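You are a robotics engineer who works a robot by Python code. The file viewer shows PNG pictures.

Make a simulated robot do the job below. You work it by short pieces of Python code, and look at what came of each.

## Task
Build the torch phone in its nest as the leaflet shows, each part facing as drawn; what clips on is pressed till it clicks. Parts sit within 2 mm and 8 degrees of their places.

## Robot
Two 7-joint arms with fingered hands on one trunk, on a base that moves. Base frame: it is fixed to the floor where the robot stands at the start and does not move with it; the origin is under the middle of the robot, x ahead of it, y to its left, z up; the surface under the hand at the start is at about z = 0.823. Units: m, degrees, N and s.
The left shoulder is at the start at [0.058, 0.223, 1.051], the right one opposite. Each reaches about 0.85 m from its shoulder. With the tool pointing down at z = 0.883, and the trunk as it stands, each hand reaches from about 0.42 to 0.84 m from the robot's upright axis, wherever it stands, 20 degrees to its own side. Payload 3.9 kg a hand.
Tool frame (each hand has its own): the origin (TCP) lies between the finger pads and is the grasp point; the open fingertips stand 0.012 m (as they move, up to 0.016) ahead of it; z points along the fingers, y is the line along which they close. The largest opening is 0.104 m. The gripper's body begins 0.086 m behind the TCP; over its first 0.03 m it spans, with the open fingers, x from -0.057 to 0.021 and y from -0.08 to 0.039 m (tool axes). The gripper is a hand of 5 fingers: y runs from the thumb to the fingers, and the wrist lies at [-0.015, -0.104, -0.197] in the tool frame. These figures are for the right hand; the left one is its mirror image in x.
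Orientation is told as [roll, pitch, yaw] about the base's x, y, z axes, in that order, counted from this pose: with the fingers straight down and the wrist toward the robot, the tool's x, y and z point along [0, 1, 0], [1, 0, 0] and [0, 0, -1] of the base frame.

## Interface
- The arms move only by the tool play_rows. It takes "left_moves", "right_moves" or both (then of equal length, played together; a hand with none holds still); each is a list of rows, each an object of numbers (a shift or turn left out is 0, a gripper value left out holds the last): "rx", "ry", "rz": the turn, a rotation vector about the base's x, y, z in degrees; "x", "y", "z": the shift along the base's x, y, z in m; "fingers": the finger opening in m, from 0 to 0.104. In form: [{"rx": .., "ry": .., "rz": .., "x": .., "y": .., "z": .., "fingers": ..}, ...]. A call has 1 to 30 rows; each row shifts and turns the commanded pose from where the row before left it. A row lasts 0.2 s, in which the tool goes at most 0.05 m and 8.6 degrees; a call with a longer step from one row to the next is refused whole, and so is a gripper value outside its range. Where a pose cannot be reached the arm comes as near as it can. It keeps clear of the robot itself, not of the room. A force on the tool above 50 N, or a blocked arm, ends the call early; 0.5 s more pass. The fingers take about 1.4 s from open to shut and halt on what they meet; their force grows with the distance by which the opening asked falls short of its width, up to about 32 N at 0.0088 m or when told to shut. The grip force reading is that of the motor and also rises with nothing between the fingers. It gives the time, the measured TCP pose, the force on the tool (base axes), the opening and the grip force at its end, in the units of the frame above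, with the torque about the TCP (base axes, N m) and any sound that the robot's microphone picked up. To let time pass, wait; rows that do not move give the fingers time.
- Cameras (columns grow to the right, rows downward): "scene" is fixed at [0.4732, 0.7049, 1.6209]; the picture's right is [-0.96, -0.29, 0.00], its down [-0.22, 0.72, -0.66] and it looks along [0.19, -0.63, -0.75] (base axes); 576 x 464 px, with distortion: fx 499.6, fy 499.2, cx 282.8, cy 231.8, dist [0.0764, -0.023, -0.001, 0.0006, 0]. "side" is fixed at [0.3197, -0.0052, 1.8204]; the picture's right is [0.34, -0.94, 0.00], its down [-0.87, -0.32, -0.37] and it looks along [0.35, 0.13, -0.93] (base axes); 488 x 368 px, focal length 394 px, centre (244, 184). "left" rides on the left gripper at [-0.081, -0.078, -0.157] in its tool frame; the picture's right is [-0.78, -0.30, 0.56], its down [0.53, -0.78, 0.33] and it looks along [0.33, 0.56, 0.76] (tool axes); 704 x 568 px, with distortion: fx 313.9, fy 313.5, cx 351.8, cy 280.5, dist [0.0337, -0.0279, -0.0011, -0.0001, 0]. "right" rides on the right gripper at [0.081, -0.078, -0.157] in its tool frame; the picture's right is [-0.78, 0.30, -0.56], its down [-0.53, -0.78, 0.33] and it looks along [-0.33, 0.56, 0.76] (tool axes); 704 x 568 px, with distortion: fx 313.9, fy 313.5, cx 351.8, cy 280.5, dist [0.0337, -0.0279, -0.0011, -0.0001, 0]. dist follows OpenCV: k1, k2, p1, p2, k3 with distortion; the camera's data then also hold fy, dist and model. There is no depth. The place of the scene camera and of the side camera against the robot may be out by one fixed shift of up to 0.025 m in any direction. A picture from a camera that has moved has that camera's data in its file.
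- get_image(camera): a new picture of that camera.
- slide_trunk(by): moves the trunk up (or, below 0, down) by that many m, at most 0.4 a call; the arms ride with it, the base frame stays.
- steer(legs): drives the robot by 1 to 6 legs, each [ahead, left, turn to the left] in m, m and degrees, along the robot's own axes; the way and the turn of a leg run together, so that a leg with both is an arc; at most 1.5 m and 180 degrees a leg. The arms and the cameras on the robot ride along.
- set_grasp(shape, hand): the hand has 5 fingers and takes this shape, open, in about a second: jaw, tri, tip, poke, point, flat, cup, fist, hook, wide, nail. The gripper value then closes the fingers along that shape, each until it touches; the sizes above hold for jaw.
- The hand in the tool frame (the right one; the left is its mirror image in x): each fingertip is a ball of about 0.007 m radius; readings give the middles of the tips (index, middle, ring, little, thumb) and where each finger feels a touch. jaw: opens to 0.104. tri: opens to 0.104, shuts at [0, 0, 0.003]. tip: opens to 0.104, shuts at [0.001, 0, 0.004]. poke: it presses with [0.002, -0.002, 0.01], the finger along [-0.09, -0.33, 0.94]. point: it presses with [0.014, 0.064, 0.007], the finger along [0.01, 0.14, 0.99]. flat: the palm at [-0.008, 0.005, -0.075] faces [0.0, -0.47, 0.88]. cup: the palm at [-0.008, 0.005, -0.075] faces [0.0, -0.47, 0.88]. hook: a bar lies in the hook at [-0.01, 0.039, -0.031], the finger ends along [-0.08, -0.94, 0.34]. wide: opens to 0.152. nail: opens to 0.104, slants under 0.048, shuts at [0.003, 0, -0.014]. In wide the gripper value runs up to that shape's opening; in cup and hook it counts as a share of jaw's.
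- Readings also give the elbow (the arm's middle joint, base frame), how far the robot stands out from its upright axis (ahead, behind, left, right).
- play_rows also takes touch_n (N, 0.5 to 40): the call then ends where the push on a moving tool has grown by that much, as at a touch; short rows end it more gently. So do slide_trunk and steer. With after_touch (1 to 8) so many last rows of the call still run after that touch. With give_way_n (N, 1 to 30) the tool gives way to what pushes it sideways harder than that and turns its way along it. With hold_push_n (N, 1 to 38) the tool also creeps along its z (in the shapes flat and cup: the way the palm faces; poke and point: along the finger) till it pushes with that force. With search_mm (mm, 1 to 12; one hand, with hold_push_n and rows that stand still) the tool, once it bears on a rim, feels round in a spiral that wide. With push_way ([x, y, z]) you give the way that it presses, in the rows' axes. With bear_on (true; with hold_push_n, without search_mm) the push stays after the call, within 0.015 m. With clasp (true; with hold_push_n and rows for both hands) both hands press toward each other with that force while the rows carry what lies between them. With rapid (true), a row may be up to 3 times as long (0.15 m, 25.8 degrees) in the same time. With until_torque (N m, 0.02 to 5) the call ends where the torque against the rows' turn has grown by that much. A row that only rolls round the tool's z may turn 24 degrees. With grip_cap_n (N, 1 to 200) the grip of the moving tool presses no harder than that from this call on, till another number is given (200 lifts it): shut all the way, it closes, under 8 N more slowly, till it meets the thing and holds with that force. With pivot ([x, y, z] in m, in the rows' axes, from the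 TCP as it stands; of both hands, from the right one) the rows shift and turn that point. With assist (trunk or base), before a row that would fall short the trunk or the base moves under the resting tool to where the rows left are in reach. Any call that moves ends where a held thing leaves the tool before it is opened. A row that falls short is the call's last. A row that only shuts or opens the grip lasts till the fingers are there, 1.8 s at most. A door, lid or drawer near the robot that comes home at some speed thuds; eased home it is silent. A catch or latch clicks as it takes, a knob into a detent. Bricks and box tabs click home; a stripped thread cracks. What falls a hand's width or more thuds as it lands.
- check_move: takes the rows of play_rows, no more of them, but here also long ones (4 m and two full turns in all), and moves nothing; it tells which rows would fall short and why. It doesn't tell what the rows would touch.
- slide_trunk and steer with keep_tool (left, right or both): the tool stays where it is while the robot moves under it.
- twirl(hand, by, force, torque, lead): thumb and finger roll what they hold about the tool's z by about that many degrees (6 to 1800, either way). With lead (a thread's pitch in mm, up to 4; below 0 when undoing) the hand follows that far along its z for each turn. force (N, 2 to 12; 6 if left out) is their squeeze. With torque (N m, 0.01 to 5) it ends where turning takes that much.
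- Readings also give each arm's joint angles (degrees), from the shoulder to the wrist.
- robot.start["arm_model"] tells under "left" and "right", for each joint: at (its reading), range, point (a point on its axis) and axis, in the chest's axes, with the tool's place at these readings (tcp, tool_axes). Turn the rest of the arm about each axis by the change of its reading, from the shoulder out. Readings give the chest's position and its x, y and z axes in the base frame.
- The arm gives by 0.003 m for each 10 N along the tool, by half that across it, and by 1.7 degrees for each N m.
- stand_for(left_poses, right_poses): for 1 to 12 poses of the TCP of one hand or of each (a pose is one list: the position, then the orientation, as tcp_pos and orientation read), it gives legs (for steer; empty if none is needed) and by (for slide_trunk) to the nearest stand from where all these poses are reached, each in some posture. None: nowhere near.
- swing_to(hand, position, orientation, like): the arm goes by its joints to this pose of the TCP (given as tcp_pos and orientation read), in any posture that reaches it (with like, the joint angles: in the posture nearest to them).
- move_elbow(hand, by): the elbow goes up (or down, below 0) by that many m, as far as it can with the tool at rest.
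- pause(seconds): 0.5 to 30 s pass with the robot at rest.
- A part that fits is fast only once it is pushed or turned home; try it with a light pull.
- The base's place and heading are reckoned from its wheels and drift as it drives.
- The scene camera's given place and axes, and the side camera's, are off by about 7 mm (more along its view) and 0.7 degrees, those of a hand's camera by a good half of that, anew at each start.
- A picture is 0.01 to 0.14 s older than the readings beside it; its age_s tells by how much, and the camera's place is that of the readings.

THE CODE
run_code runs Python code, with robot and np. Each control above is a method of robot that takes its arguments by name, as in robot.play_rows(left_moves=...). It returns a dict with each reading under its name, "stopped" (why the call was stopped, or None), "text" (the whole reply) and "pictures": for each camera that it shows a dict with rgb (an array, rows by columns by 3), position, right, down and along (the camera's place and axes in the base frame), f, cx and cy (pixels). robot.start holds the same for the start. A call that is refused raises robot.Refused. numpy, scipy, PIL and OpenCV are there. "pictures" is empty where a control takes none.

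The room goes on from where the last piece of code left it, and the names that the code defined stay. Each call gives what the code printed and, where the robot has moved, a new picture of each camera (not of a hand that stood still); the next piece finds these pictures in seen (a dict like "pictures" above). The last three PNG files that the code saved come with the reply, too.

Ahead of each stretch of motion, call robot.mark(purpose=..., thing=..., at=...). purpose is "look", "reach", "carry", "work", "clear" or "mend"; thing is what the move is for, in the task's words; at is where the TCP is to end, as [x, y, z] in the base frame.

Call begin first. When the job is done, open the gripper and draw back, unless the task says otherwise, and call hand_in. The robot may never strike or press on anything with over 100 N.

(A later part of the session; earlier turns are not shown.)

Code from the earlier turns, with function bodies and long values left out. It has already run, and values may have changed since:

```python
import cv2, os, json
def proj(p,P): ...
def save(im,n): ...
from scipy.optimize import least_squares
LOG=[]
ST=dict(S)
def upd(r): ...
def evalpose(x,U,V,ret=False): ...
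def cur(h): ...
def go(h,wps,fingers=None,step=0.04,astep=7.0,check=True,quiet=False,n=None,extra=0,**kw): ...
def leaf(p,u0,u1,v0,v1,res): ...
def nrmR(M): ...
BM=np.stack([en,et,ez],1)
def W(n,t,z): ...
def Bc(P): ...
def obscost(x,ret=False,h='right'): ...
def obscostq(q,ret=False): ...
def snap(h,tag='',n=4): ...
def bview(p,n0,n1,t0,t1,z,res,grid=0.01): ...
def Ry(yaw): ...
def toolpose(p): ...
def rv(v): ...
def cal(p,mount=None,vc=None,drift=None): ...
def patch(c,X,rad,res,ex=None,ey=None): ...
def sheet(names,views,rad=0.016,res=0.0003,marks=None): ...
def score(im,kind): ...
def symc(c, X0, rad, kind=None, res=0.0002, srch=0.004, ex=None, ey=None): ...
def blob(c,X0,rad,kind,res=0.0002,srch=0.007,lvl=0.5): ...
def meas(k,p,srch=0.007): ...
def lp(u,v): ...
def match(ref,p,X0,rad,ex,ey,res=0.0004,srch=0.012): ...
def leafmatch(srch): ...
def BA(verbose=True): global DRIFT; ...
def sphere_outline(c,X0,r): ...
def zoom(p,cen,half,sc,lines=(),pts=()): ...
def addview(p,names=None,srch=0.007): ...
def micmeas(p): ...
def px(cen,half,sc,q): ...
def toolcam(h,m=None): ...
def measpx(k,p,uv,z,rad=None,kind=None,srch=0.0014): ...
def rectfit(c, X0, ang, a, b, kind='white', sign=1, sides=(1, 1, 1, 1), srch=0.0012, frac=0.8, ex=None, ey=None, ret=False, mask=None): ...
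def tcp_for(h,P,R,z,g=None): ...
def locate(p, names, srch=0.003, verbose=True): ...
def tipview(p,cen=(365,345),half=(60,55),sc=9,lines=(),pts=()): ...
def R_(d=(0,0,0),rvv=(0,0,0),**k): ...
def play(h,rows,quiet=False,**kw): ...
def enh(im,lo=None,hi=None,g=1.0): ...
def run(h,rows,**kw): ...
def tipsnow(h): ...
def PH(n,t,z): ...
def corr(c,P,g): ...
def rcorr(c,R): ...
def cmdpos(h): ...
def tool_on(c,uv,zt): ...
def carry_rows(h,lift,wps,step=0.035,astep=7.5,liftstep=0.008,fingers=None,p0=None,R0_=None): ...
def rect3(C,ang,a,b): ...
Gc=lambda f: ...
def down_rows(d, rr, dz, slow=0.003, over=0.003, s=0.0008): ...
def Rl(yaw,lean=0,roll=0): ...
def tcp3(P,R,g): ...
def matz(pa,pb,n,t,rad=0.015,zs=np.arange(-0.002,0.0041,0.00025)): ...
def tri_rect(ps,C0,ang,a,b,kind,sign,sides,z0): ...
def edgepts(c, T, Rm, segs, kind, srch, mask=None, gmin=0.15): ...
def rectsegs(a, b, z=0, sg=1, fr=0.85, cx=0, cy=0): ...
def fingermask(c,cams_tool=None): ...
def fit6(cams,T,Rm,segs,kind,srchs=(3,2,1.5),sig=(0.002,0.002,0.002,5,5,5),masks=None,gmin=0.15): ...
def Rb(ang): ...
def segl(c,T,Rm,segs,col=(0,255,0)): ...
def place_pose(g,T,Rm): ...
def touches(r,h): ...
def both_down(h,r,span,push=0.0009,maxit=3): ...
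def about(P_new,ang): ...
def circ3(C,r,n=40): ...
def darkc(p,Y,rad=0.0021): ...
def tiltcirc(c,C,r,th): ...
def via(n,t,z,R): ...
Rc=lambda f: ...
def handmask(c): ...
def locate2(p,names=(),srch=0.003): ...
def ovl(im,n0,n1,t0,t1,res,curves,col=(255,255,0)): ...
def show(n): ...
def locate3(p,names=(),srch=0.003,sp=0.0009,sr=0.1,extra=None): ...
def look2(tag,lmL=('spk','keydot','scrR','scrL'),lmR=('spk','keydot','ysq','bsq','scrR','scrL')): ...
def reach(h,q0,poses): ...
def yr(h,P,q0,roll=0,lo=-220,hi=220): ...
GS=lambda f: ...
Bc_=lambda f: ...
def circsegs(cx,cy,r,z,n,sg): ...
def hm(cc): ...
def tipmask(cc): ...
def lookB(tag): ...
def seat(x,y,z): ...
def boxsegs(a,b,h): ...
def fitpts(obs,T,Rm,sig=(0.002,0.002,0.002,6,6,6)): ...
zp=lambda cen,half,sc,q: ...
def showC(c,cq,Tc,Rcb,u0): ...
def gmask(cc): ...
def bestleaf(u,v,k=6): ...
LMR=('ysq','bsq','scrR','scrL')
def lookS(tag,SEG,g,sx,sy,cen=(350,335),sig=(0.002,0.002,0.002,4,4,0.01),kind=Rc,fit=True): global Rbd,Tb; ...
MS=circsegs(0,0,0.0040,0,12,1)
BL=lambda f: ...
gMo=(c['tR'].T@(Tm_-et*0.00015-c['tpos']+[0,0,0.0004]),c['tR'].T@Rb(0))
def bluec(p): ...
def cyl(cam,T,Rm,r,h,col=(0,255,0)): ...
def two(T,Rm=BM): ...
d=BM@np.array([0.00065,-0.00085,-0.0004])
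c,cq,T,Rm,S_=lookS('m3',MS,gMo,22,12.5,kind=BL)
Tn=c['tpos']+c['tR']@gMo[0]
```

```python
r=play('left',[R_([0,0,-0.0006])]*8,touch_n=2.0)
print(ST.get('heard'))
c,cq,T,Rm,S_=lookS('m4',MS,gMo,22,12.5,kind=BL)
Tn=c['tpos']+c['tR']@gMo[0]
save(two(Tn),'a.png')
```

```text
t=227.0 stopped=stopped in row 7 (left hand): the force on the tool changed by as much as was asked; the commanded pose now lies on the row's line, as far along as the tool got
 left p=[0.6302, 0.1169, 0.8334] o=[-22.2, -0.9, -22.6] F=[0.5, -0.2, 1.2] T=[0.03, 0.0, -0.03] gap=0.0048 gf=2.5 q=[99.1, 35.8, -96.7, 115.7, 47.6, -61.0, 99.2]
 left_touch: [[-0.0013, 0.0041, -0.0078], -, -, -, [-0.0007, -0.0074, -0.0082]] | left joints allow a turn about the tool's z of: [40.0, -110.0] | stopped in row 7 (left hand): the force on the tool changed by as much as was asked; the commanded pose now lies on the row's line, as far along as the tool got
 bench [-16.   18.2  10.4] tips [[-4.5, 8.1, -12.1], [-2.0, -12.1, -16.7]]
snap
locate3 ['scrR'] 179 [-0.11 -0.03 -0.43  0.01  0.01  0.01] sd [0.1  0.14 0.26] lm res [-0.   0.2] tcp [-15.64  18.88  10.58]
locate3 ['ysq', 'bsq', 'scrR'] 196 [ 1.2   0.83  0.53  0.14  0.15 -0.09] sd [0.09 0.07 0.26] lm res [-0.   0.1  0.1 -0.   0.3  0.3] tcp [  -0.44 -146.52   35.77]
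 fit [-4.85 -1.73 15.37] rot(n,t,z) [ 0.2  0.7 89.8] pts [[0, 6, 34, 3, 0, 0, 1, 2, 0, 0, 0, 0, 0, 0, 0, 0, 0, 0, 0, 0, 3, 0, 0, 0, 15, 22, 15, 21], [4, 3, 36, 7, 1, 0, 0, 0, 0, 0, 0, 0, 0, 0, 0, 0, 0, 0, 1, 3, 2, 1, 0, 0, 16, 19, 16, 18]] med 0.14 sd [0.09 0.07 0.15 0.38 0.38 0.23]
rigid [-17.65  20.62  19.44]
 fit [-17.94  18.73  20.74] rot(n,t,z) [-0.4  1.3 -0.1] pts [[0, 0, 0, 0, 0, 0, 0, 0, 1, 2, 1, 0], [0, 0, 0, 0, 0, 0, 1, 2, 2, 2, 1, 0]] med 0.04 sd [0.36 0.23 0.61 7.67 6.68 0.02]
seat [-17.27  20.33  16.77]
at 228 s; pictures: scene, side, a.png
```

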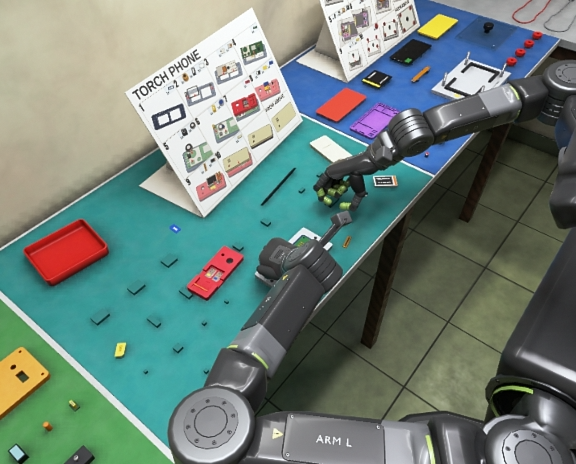

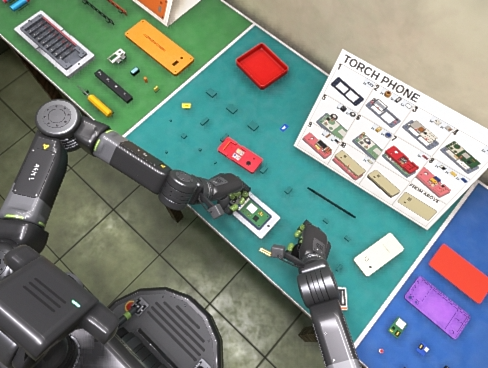

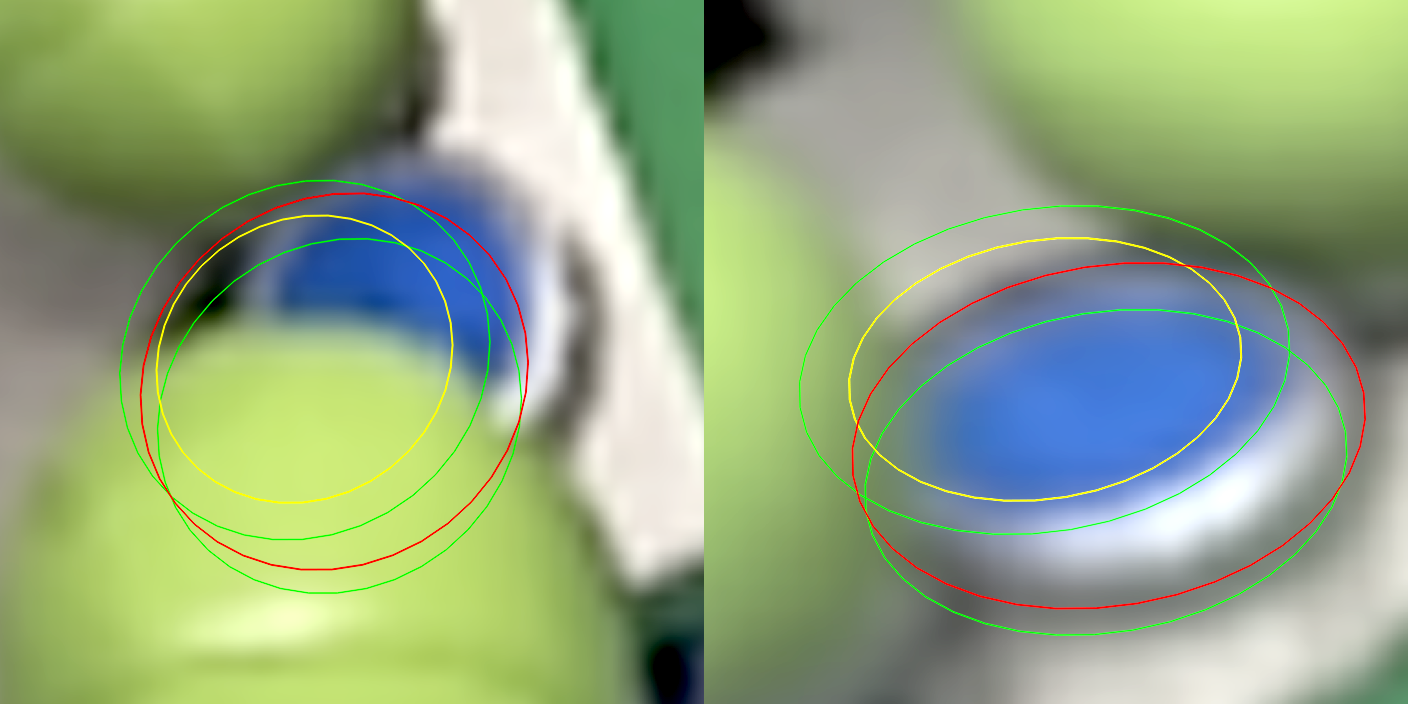

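```python
ST.pop('heard',None)
print(r['text'][-900:])
a=enh(zoom(c,(354,338),(26,26),16),g=0.7); b=enh(zoom(cq,proj(cq,S_)+[-2,-3],(20,20),832/40),g=0.7)[:832]
save(np.hstack([a,b]),'b.png')
save(two(T,Rm),'a.png')
```

```text
-10.5]
right_force: [1.1, 0.1, -0.1]
right_torque: [-0.03, -0.01, -0.01]
right_finger_gap: 0.0176
right_gripper_force: 0.1
right_shape: nail
right_fingertips: [[0.0029, 0.0162, -0.013], [-0.0093, -0.0035, -0.0462], [-0.0245, -0.0064, -0.0548], [-0.0363, -0.0073, -0.0613], [0.0023, -0.017, -0.0157]]
right_joint angles: [108.8, 57.4, -103.7, 112.5, -104.3, 42.5, -121.4]
right_elbow: [0.1961, -0.2509, 1.0762]
left joints allow a turn about the tool's z of: [40.0, -110.0]
trunk travel left (down, up): [-0.174, 0.218]
robot x, y, heading: [0.1437, 0.2922, -21.8]
stands out: [0.588, 0.424, 0.463, 0.561]
chest position: [0.1655, 0.2847, 1.0546]
chest axes: [[0.915, -0.3655, -0.1706], [0.3711, 0.9286, 0.0006], [0.1582, -0.0639, 0.9853]]
stopped in row 7 (left hand): the force on the tool changed by as much as was asked; the commanded pose now lies on the row's line, as far along as the tool got
at 228 s; pictures: b.png, a.png
```

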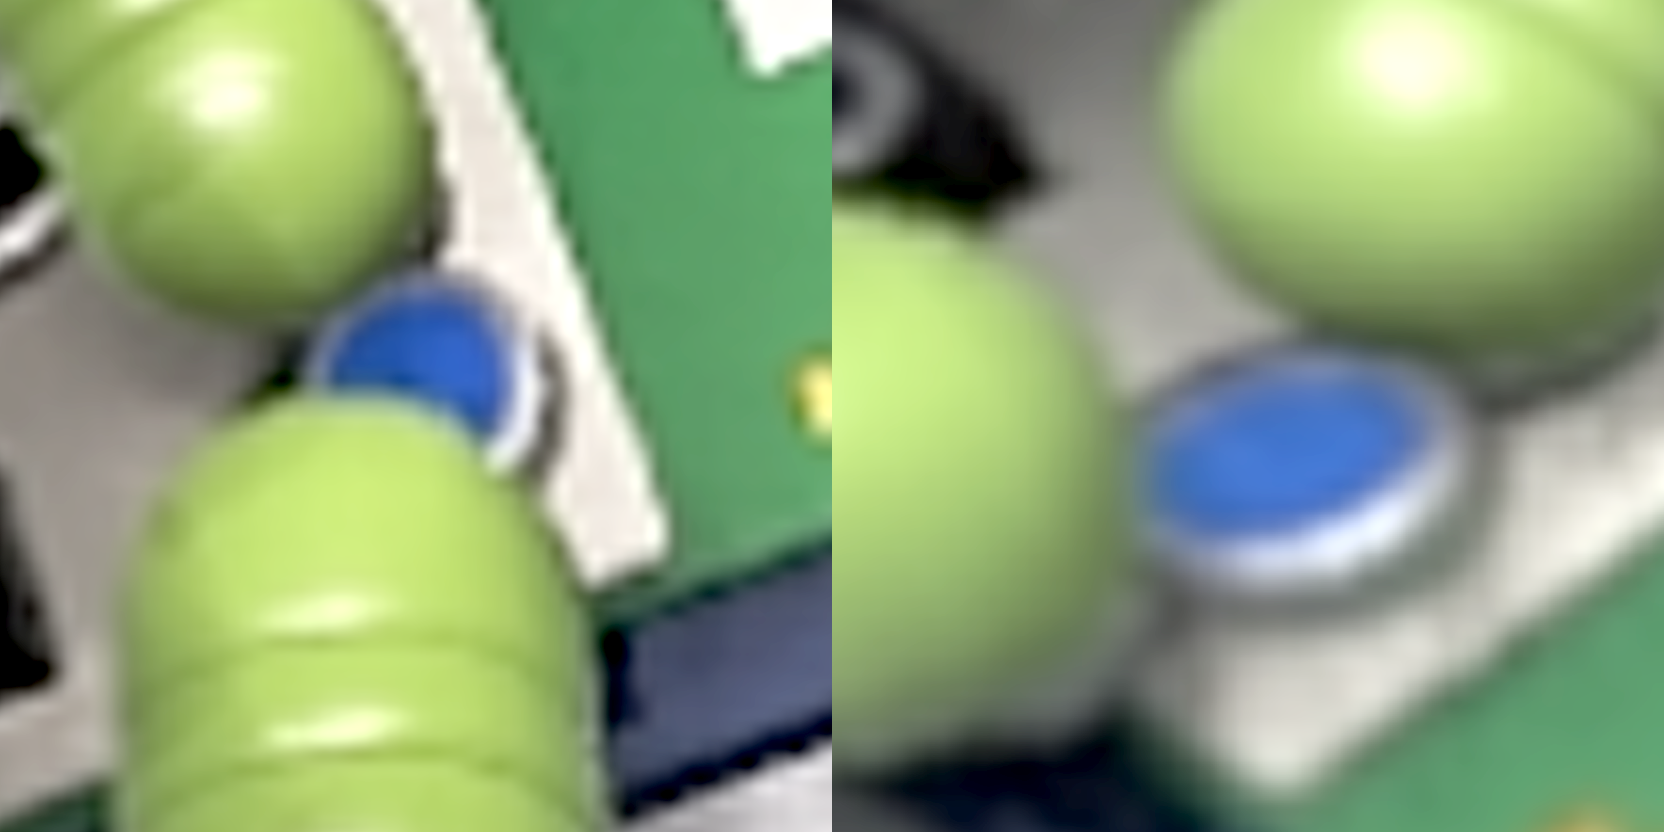

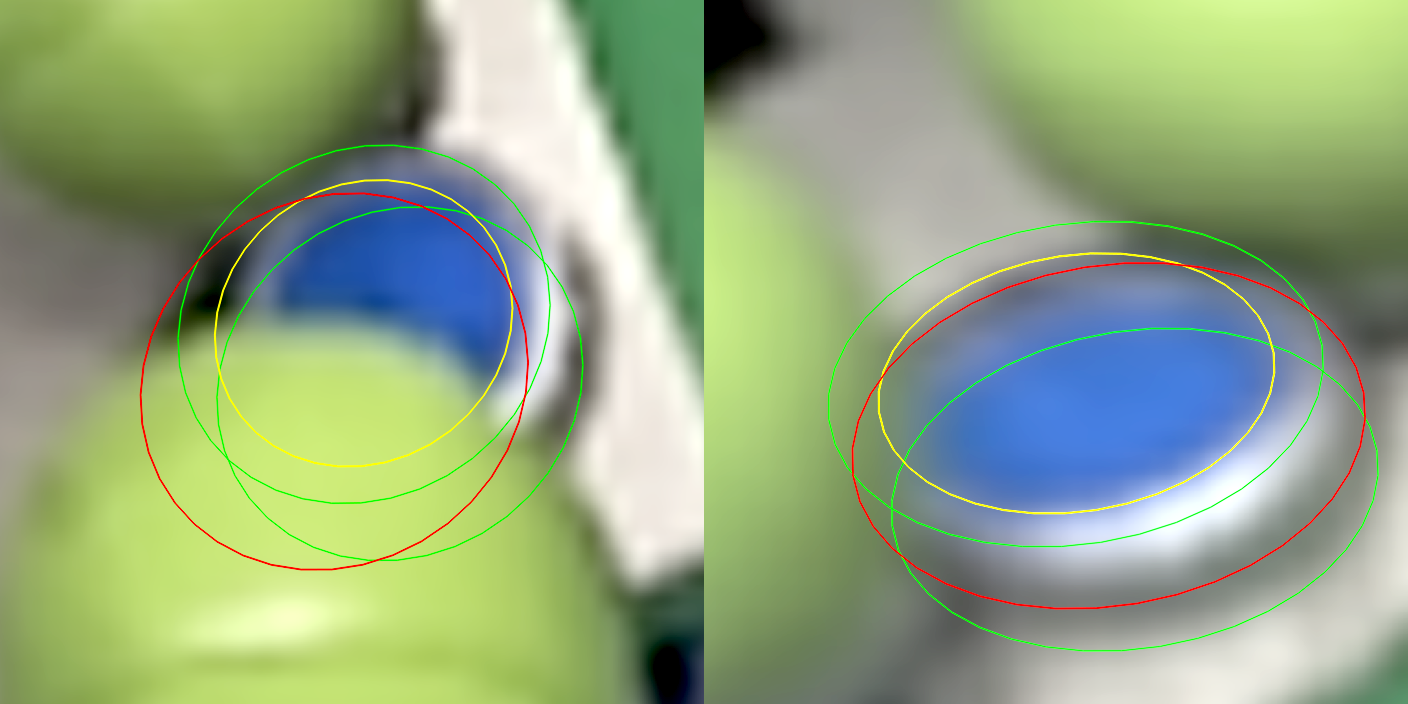

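```python
from scipy.ndimage import map_coordinates, gaussian_filter
def blue_contour(cam,T,thr=0.5):
    u=proj(cam,T); im=zoom(cam,u,(14,14),12).astype(np.float32)
    b=im[...,2]-im[...,0]; 
    b=gaussian_filter(b,3); pk=np.percentile(b[100:236,100:236],90)
    m=(b>pk*thr).astype(np.uint8); n,l=cv2.connectedComponents(m); k=np.bincount(l[100:236,100:236][l[100:236,100:236]>0]).argmax()
    cs=max(cv2.findContours((l==k).astype(np.uint8),cv2.RETR_EXTERNAL,cv2.CHAIN_APPROX_NONE)[0],key=len)[:,0].astype(float)
    g=im[...,1]-im[...,2]; gm=cv2.dilate((g>12).astype(np.uint8),np.ones((37,37),np.uint8))
    ok=gm[cs[:,1].astype(int),cs[:,0].astype(int)]==0
    return (cs[ok]/12+u-14)[::4]
def fitdisc(cams,T0,r0=0.0036,fixr=False,sig=8):
    C=[blue_contour(cc,T0) for cc in cams]; a=np.linspace(0,2*np.pi,721)
    def f(x):
        T=T0+BM@x[:3]; Rm=BM@rv([x[3],x[4],0]); P=T+np.stack([np.cos(a),np.sin(a),0*a],1)*x[5]@Rm.T; o=[]
        for cc,U in zip(cams,C):
            Q=proj(cc,P); D=np.linalg.norm(U[:,None]-Q[None],axis=2); j=D.argmin(1); cen=Q.mean(0)
            o.append(D.min(1)*np.sign(np.linalg.norm(U-cen,axis=1)-np.linalg.norm(Q[j]-cen,axis=1))/0.5)
        return np.r_[np.concatenate(o),x[3:5]/np.radians(sig),(x[5]-r0)/(1e-5 if fixr else 1e-3)]
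    o=least_squares(f,np.r_[0,0,0,0,0,r0],x_scale=[1e-3]*3+[0.1]*2+[1e-3],diff_step=None,jac='3-point',loss='soft_l1')
    x=o.x; T=T0+BM@x[:3]; print('disc',(Bc(T)*1000).round(2),'tilt about n,t',np.degrees(x[3:5]).round(1),'r',round(x[5]*1000,2),[len(u) for u in C],'rms',np.sqrt(np.mean(o.fun[:-3]**2)).round(2)*0.5)
    return T,BM@rv([x[3],x[4],0]),x[5]
bytag={p['tag']:p for p in LOG}
for tg,T0 in (('m1',W(-0.0155,0.0185,0.0253)),('m2',W(-0.018,0.0215,0.022)),('m3',W(-0.0173,0.0206,0.0217)),('m4',W(-0.0175,0.0183,0.020))):
    Td,Rd,rd=fitdisc([cal(bytag[tg]),cal(bytag[tg+'r'])],T0,sig=30)
```

```text
disc [-15.62  18.02  26.1 ] tilt about n,t [-1.6  2.2] r 3.59 [44, 73] rms 0.125
disc [-18.25  21.    23.2 ] tilt about n,t [1.  4.1] r 3.48 [46, 74] rms 0.15
disc [-17.65  20.03  22.79] tilt about n,t [0.6 2.9] r 3.51 [45, 71] rms 0.115
disc [-18.02  17.83  20.6 ] tilt about n,t [-7.2  0.8] r 3.5 [42, 82] rms 0.05
at 228 s; pictures: none, as the robot has not moved
```

```python
robot.mark(purpose='mend',thing='vibration motor',at=[float(v) for v in cur('left')[0]+[0,0,0.0006]])
r=play('left',[R_([0,0,0.0003],fingers=0.0105),R_([0,0,0.0004])])
def lookM(tag,T0):
    c,cq,T,Rm,S=lookS(tag,MS,gMo,22,12.5,kind=BL,fit=False)
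    Td,Rd,rd=fitdisc([c,cq],T0,r0=0.0035,sig=30)
    a=enh(zoom(c,proj(c,S),(26,26),16,cyl(c,S,BM,0.0053,0,(255,0,0))+cyl(c,Td,Rd,rd,0)),g=0.7); b=enh(zoom(cq,proj(cq,S)+[-2,-3],(20,20),832/40,cyl(cq,S,BM,0.0053,0,(255,0,0))+cyl(cq,Td,Rd,rd,0)),g=0.7)[:832]
    save(np.hstack([a,b]),'a.png'); return c,cq,Td,Rd,S
c,cq,Td,Rd,S_=lookM('m5',W(-0.018,0.018,0.0205))
```

```text
t=228.9 stopped=None
 left p=[0.6311, 0.1167, 0.8348] o=[-22.2, -0.9, -22.6] F=[-0.6, -0.4, 0.1] T=[-0.02, 0.01, 0.02] gap=0.0112 gf=0.2 q=[99.1, 35.9, -96.7, 115.8, 47.7, -61.0, 99.2]
 left joints allow a turn about the tool's z of: [40.0, -110.0]
 bench [-15.1  18.3  11.8] tips [[-3.4, 13.1, -13.9], [-1.5, -13.2, -14.8]]
locate3 ['scrR'] 180 [ 0.21 -0.14  0.    0.02  0.02 -0.03] sd [0.09 0.14 0.26] lm res [-0.1  0.2] tcp [-15.24  19.06  11.54]
locate3 ['ysq', 'bsq', 'scrR'] 196 [ 1.23  0.77  0.46  0.14  0.2  -0.09] sd [0.09 0.06 0.26] lm res [0.  0.1 0.1 0.  0.3 0.3] tcp [  -0.42 -146.64   35.8 ]
 fit [-4.89 -1.89 15.46] rot(n,t,z) [ 0.3  0.6 89.8] pts [[0, 7, 34, 1, 0, 0, 0, 4, 0, 0, 0, 0, 0, 0, 0, 0, 0, 0, 0, 1, 3, 3, 3, 0, 15, 22, 15, 21], [6, 3, 36, 7, 2, 1, 0, 0, 0, 0, 0, 0, 0, 0, 0, 1, 0, 0, 2, 3, 2, 2, 3, 3, 16, 19, 16, 18]] med 0.16 sd [0.09 0.07 0.16 0.32 0.41 0.21]
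rigid [-17.25  20.8   20.4 ]
seat [-17.31  20.18  16.89]
disc [-17.8   18.73  20.23] tilt about n,t [-9.9  2.7] r 3.57 [54, 89] rms 0.055
at 229 s; pictures: scene, left, side, a.png
```

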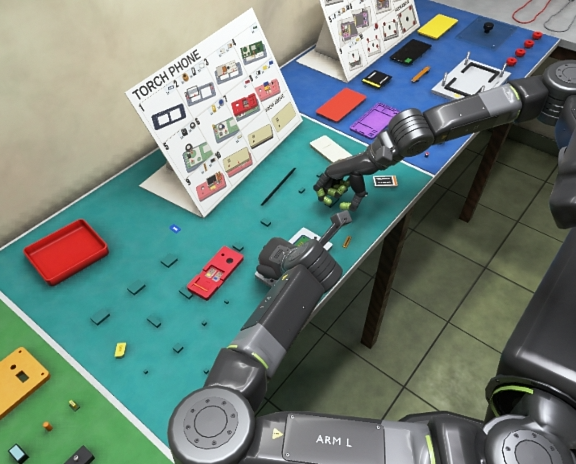

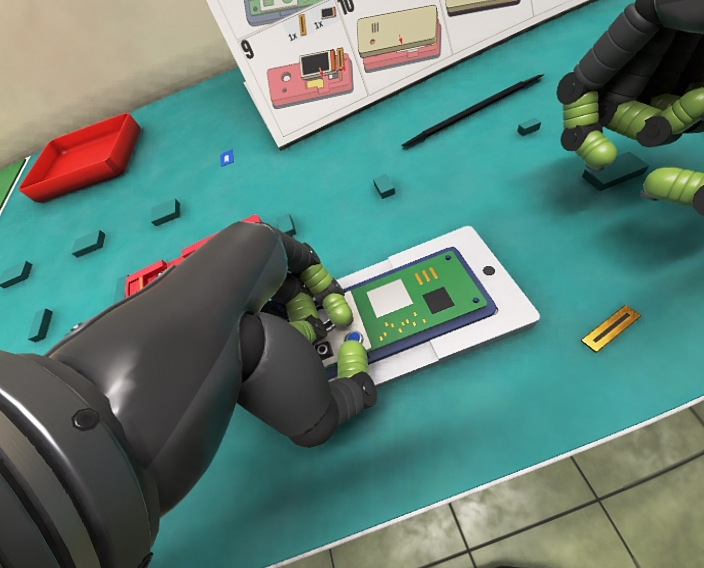

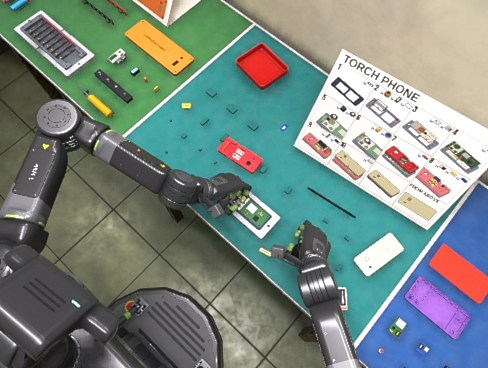

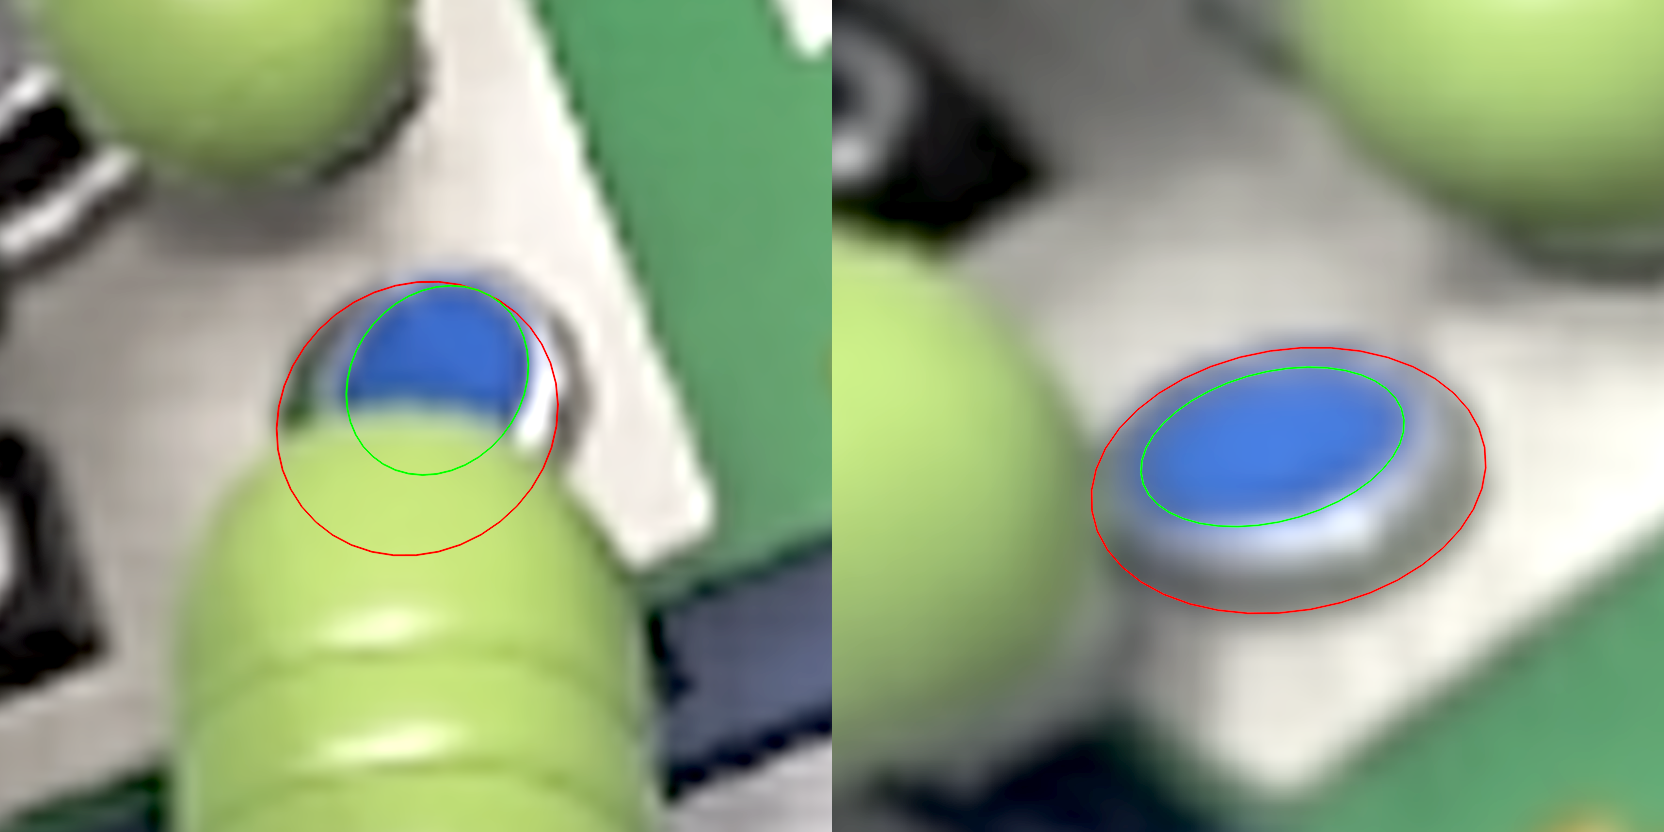

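```python
p,R=cur('left')
robot.mark(purpose='mend',thing='vibration motor',at=[float(v) for v in W(-0.0156,0.0128,0.0114)])
B=lambda n,t,z: BM@np.array([n,t,z])*1e-3
rows=[R_(B(-1.8,-2.0,0.2)),R_(B(-0.2,-5.5,0)),R_(B(0.4,-3.5,0)),R_(B(1.3,0,-0.2),fingers=0.001),R_(),R_()]
r=play('left',rows)
c,cq,Td,Rd,S_=lookM('m6',Td)
print([(Bc(c['tpos']+c['tR']@np.array(t))*1000).round(1) for t in np.array(ST['left_fingertips'])[[0,4]]])
```

```text
t=230.8 stopped=None
 left p=[0.624, 0.1073, 0.8336] o=[-22.2, -0.9, -22.6] F=[0.9, -0.7, 0.3] T=[-0.03, 0.05, -0.03] gap=0.0003 gf=2.5 q=[98.8, 33.8, -96.3, 115.1, 47.2, -62.1, 100.2]
 left joints allow a turn about the tool's z of: [50.0, -100.0]
 bench [-18.    6.9  10.6] tips [[-4.0, 3.3, -13.8], [-1.9, -6.8, -15.8]]
locate3 ['scrR'] 177 [ 0.41 -0.38 -0.67 -0.    0.01  0.03] sd [0.09 0.13 0.26] lm res [0.  0.1] tcp [-16.03   7.21  11.09]
locate3 ['ysq', 'bsq', 'scrR'] 185 [ 1.17  0.75  0.48  0.13  0.15 -0.09] sd [0.09 0.06 0.27] lm res [-0.   0.1  0.1  0.   0.3  0.3] tcp [  -0.36 -146.68   35.72]
 fit [-4.78 -1.49 15.6 ] rot(n,t,z) [ 0.6  0.1 90.4] pts [[0, 5, 0, 0, 0, 0, 0, 0, 0, 0, 0, 0, 0, 0, 0, 0, 3, 1, 0, 0, 0, 1, 3, 2, 2, 20, 15, 21], [1, 6, 0, 0, 0, 0, 0, 0, 0, 0, 0, 0, 0, 0, 0, 0, 0, 0, 0, 0, 0, 0, 0, 0, 16, 19, 16, 18]] med 0.1 sd [0.11 0.09 0.2  0.61 0.57 0.32]
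rigid [-18.05   8.96  19.95]
seat [-17.42  20.43  17.31]
Traceback (most recent call last):
  File "code181", line 6, in <module>
    c,cq,Td,Rd,S_=lookM('m6',Td)
                  ~~~~~^^^^^^^^^
  File "code180", line 5, in lookM
    Td,Rd,rd=fitdisc([c,cq],T0,r0=0.0035,sig=30)
             ~~~~~~~^^^^^^^^^^^^^^^^^^^^^^^^^^^^
  File "code179", line 12, in fitdisc
    C=[blue_contour(cc,T0) for cc in cams]; a=np.linspace(0,2*np.pi,721)
       ~~~~~~~~~~~~^^^^^^^
  File "code179", line 6, in blue_contour
    m=(b>pk*thr).astype(np.uint8); n,l=cv2.connectedComponents(m); k=np.bincount(l[100:236,100:236][l[100:236,100:236]>0]).argmax()
                                                                     ~~~~~~~~~~~~~~~~~~~~~~~~~~~~~~~~~~~~~~~~~~~~~~~~~~~~~~~~~~~~^^
ValueError: attempt to get argmax of an empty sequence
at 231 s; pictures: scene, left, side, a.png
```

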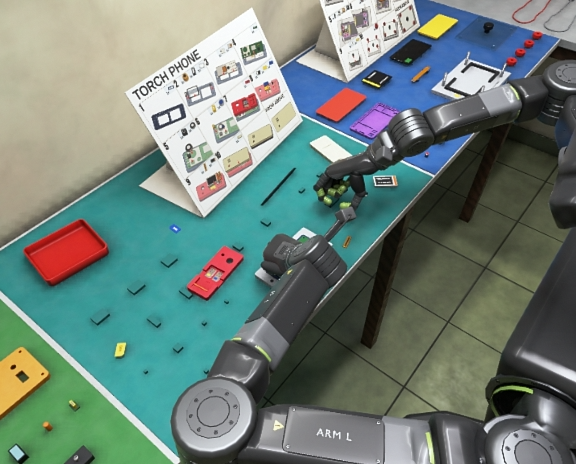

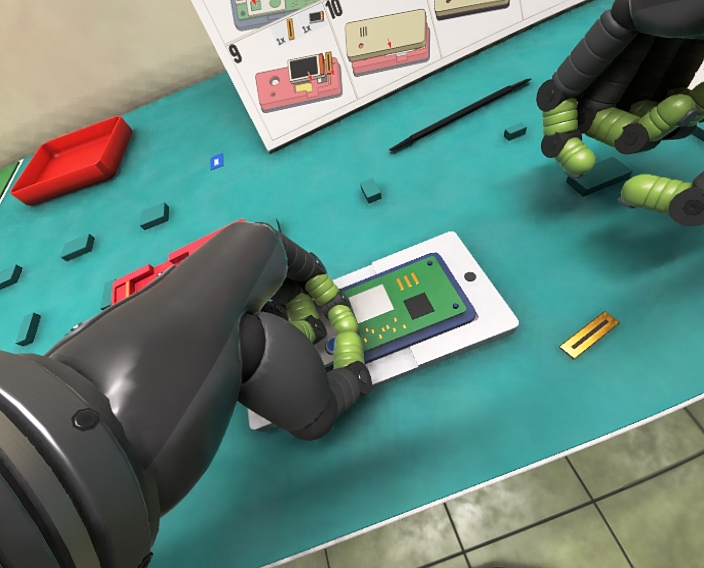

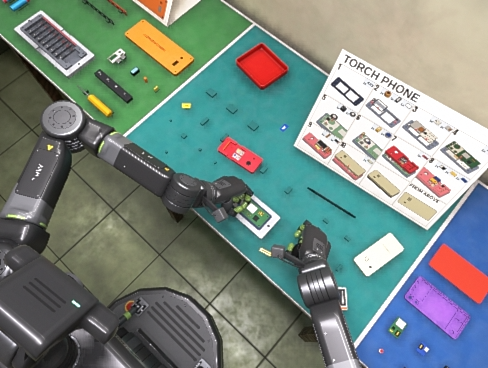

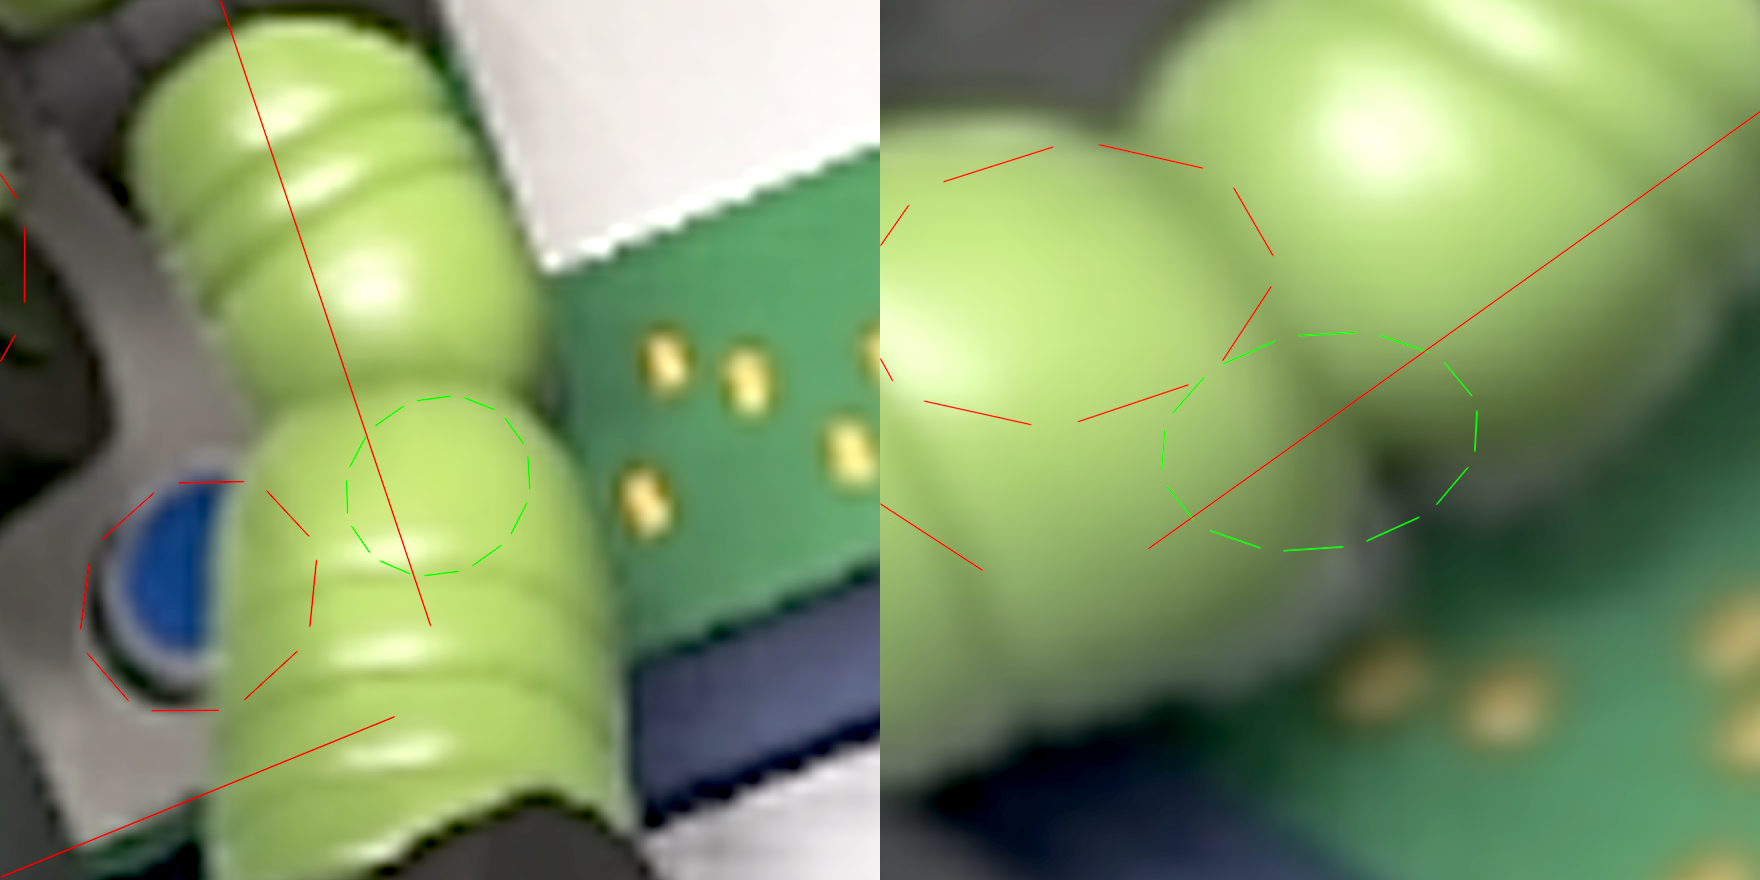

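```python
r=play('left',[R_(B(0.05,0.5,0))]*10,touch_n=1.8)
p=snap('left','m7',n=4); c=locate3(p,['scrR']); q=snap('right','m7r',n=6); cq=locate3(q,LMR)
a=enh(zoom(c,proj(c,S_),(26,26),16,cyl(c,S_-[0,0,0.0004],BM,0.0053,0,(255,0,0))),g=0.7); b=enh(zoom(cq,proj(cq,S_)+[-2,-3],(20,20),832/40,cyl(cq,S_,BM,0.0053,0,(255,0,0))),g=0.7)[:832]
save(np.hstack([a,b]),'a.png')
```

```text
t=233.1 stopped=None
 left p=[0.6287, 0.1111, 0.8328] o=[-22.2, -0.9, -22.6] F=[-0.1, -0.8, 0.2] T=[0.0, 0.04, -0.02] gap=0.0003 gf=2.0 q=[98.7, 34.8, -96.2, 115.4, 47.4, -61.7, 99.5]
 left joints allow a turn about the tool's z of: [40.0, -110.0]
 bench [-15.1  12.2   9.8] tips [[-4.0, 3.3, -13.8], [-1.9, -6.8, -15.8]]
locate3 ['scrR'] 177 [-0.15  0.18  0.92 -0.02 -0.02  0.02] sd [0.09 0.14 0.26] lm res [0.  0.2] tcp [-15.18  12.91  11.21]
locate3 ['ysq', 'bsq', 'scrR'] 192 [ 1.26  0.74  0.43  0.14  0.14 -0.09] sd [0.09 0.06 0.26] lm res [-0.   0.1  0.1  0.   0.3  0.3] tcp [  -0.37 -146.69   35.66]
at 233 s; pictures: scene, left, side, a.png
```

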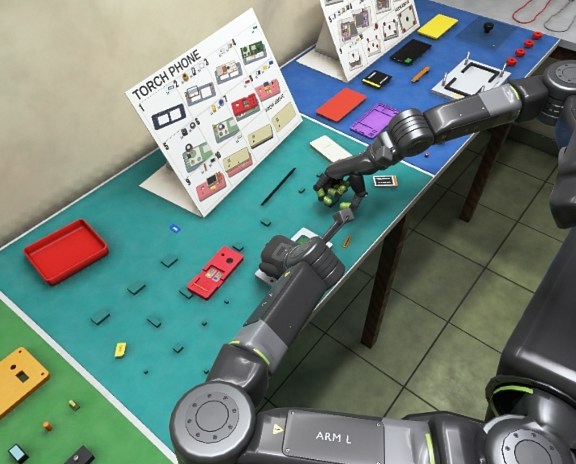

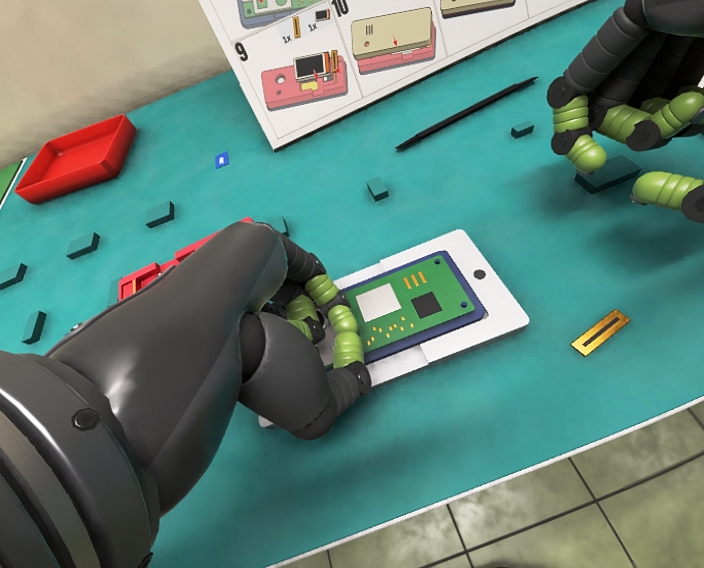

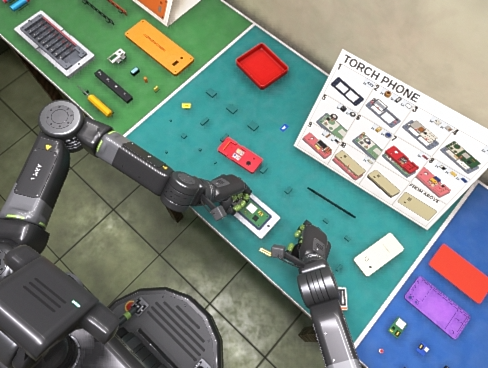

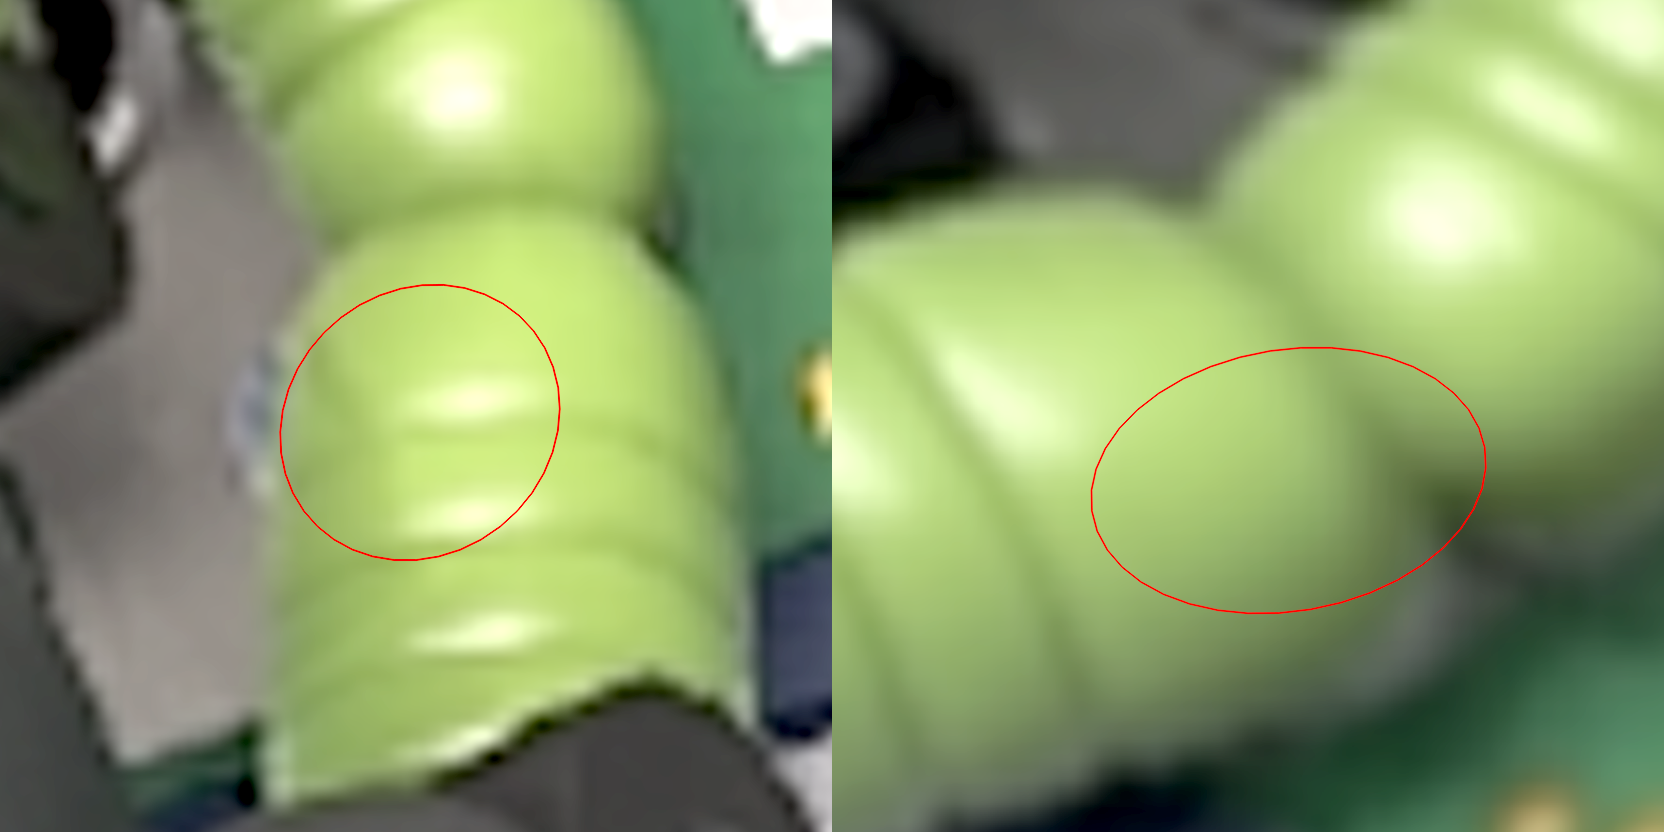

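```python
robot.mark(purpose='clear',thing='vibration motor',at=[float(v) for v in cur('left')[0]+B(0,-1,16)])
r=play('left',[R_(B(0,-1.0,2)),R_(B(0,0,6)),R_(B(0,0,8),fingers=0.014)])
c,cq,Td,Rd,S_=lookM('m8',W(-0.0173,0.021,0.0195))
```

```text
t=234.2 stopped=None
 left p=[0.6259, 0.1129, 0.8501] o=[-22.2, -0.9, -22.6] F=[-0.4, 0.7, 0.1] T=[-0.01, 0.01, 0.01] gap=0.014 gf=0.0 q=[100.2, 34.9, -94.9, 116.0, 49.8, -63.0, 98.8]
 left joints allow a turn about the tool's z of: [40.0, -100.0]
 bench [-18.4  12.8  27.1] tips [[-3.0, 13.7, -14.8], [-1.6, -13.8, -14.7]]
locate3 ['scrR'] 166 [-0.21 -0.67 -1.02 -0.    0.01  0.02] sd [0.1  0.14 0.29] lm res [0.  0.1] tcp [-17.09  12.24  26.94]
locate3 ['ysq', 'scrR'] 214 [ 1.22  0.73  0.57  0.12  0.21 -0.05] sd [0.1  0.07 0.26] lm res [0.2 0.1 0.3 0.3] tcp [  -0.41 -146.66   35.91]
 fit [-4.73 -0.32 15.62] rot(n,t,z) [ 0.6  0.8 89.8] pts [[0, 6, 9, 0, 0, 0, 2, 3, 3, 0, 0, 1, 0, 0, 0, 0, 0, 0, 0, 0, 0, 0, 0, 0, 15, 21, 15, 19], [0, 8, 36, 10, 0, 0, 0, 2, 4, 2, 0, 0, 0, 0, 0, 0, 1, 1, 3, 3, 2, 2, 2, 3, 16, 19, 16, 18]] med 0.18 sd [0.11 0.16 0.24 0.43 0.41 0.29]
rigid [-19.11  14.    35.79]
seat [-17.13  21.75  17.05]
disc [-15.92  24.48  16.55] tilt about n,t [-39.3  -4.1] r 10.8 [149, 95] rms 1.335
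at 234 s; pictures: scene, left, side, a.png
```

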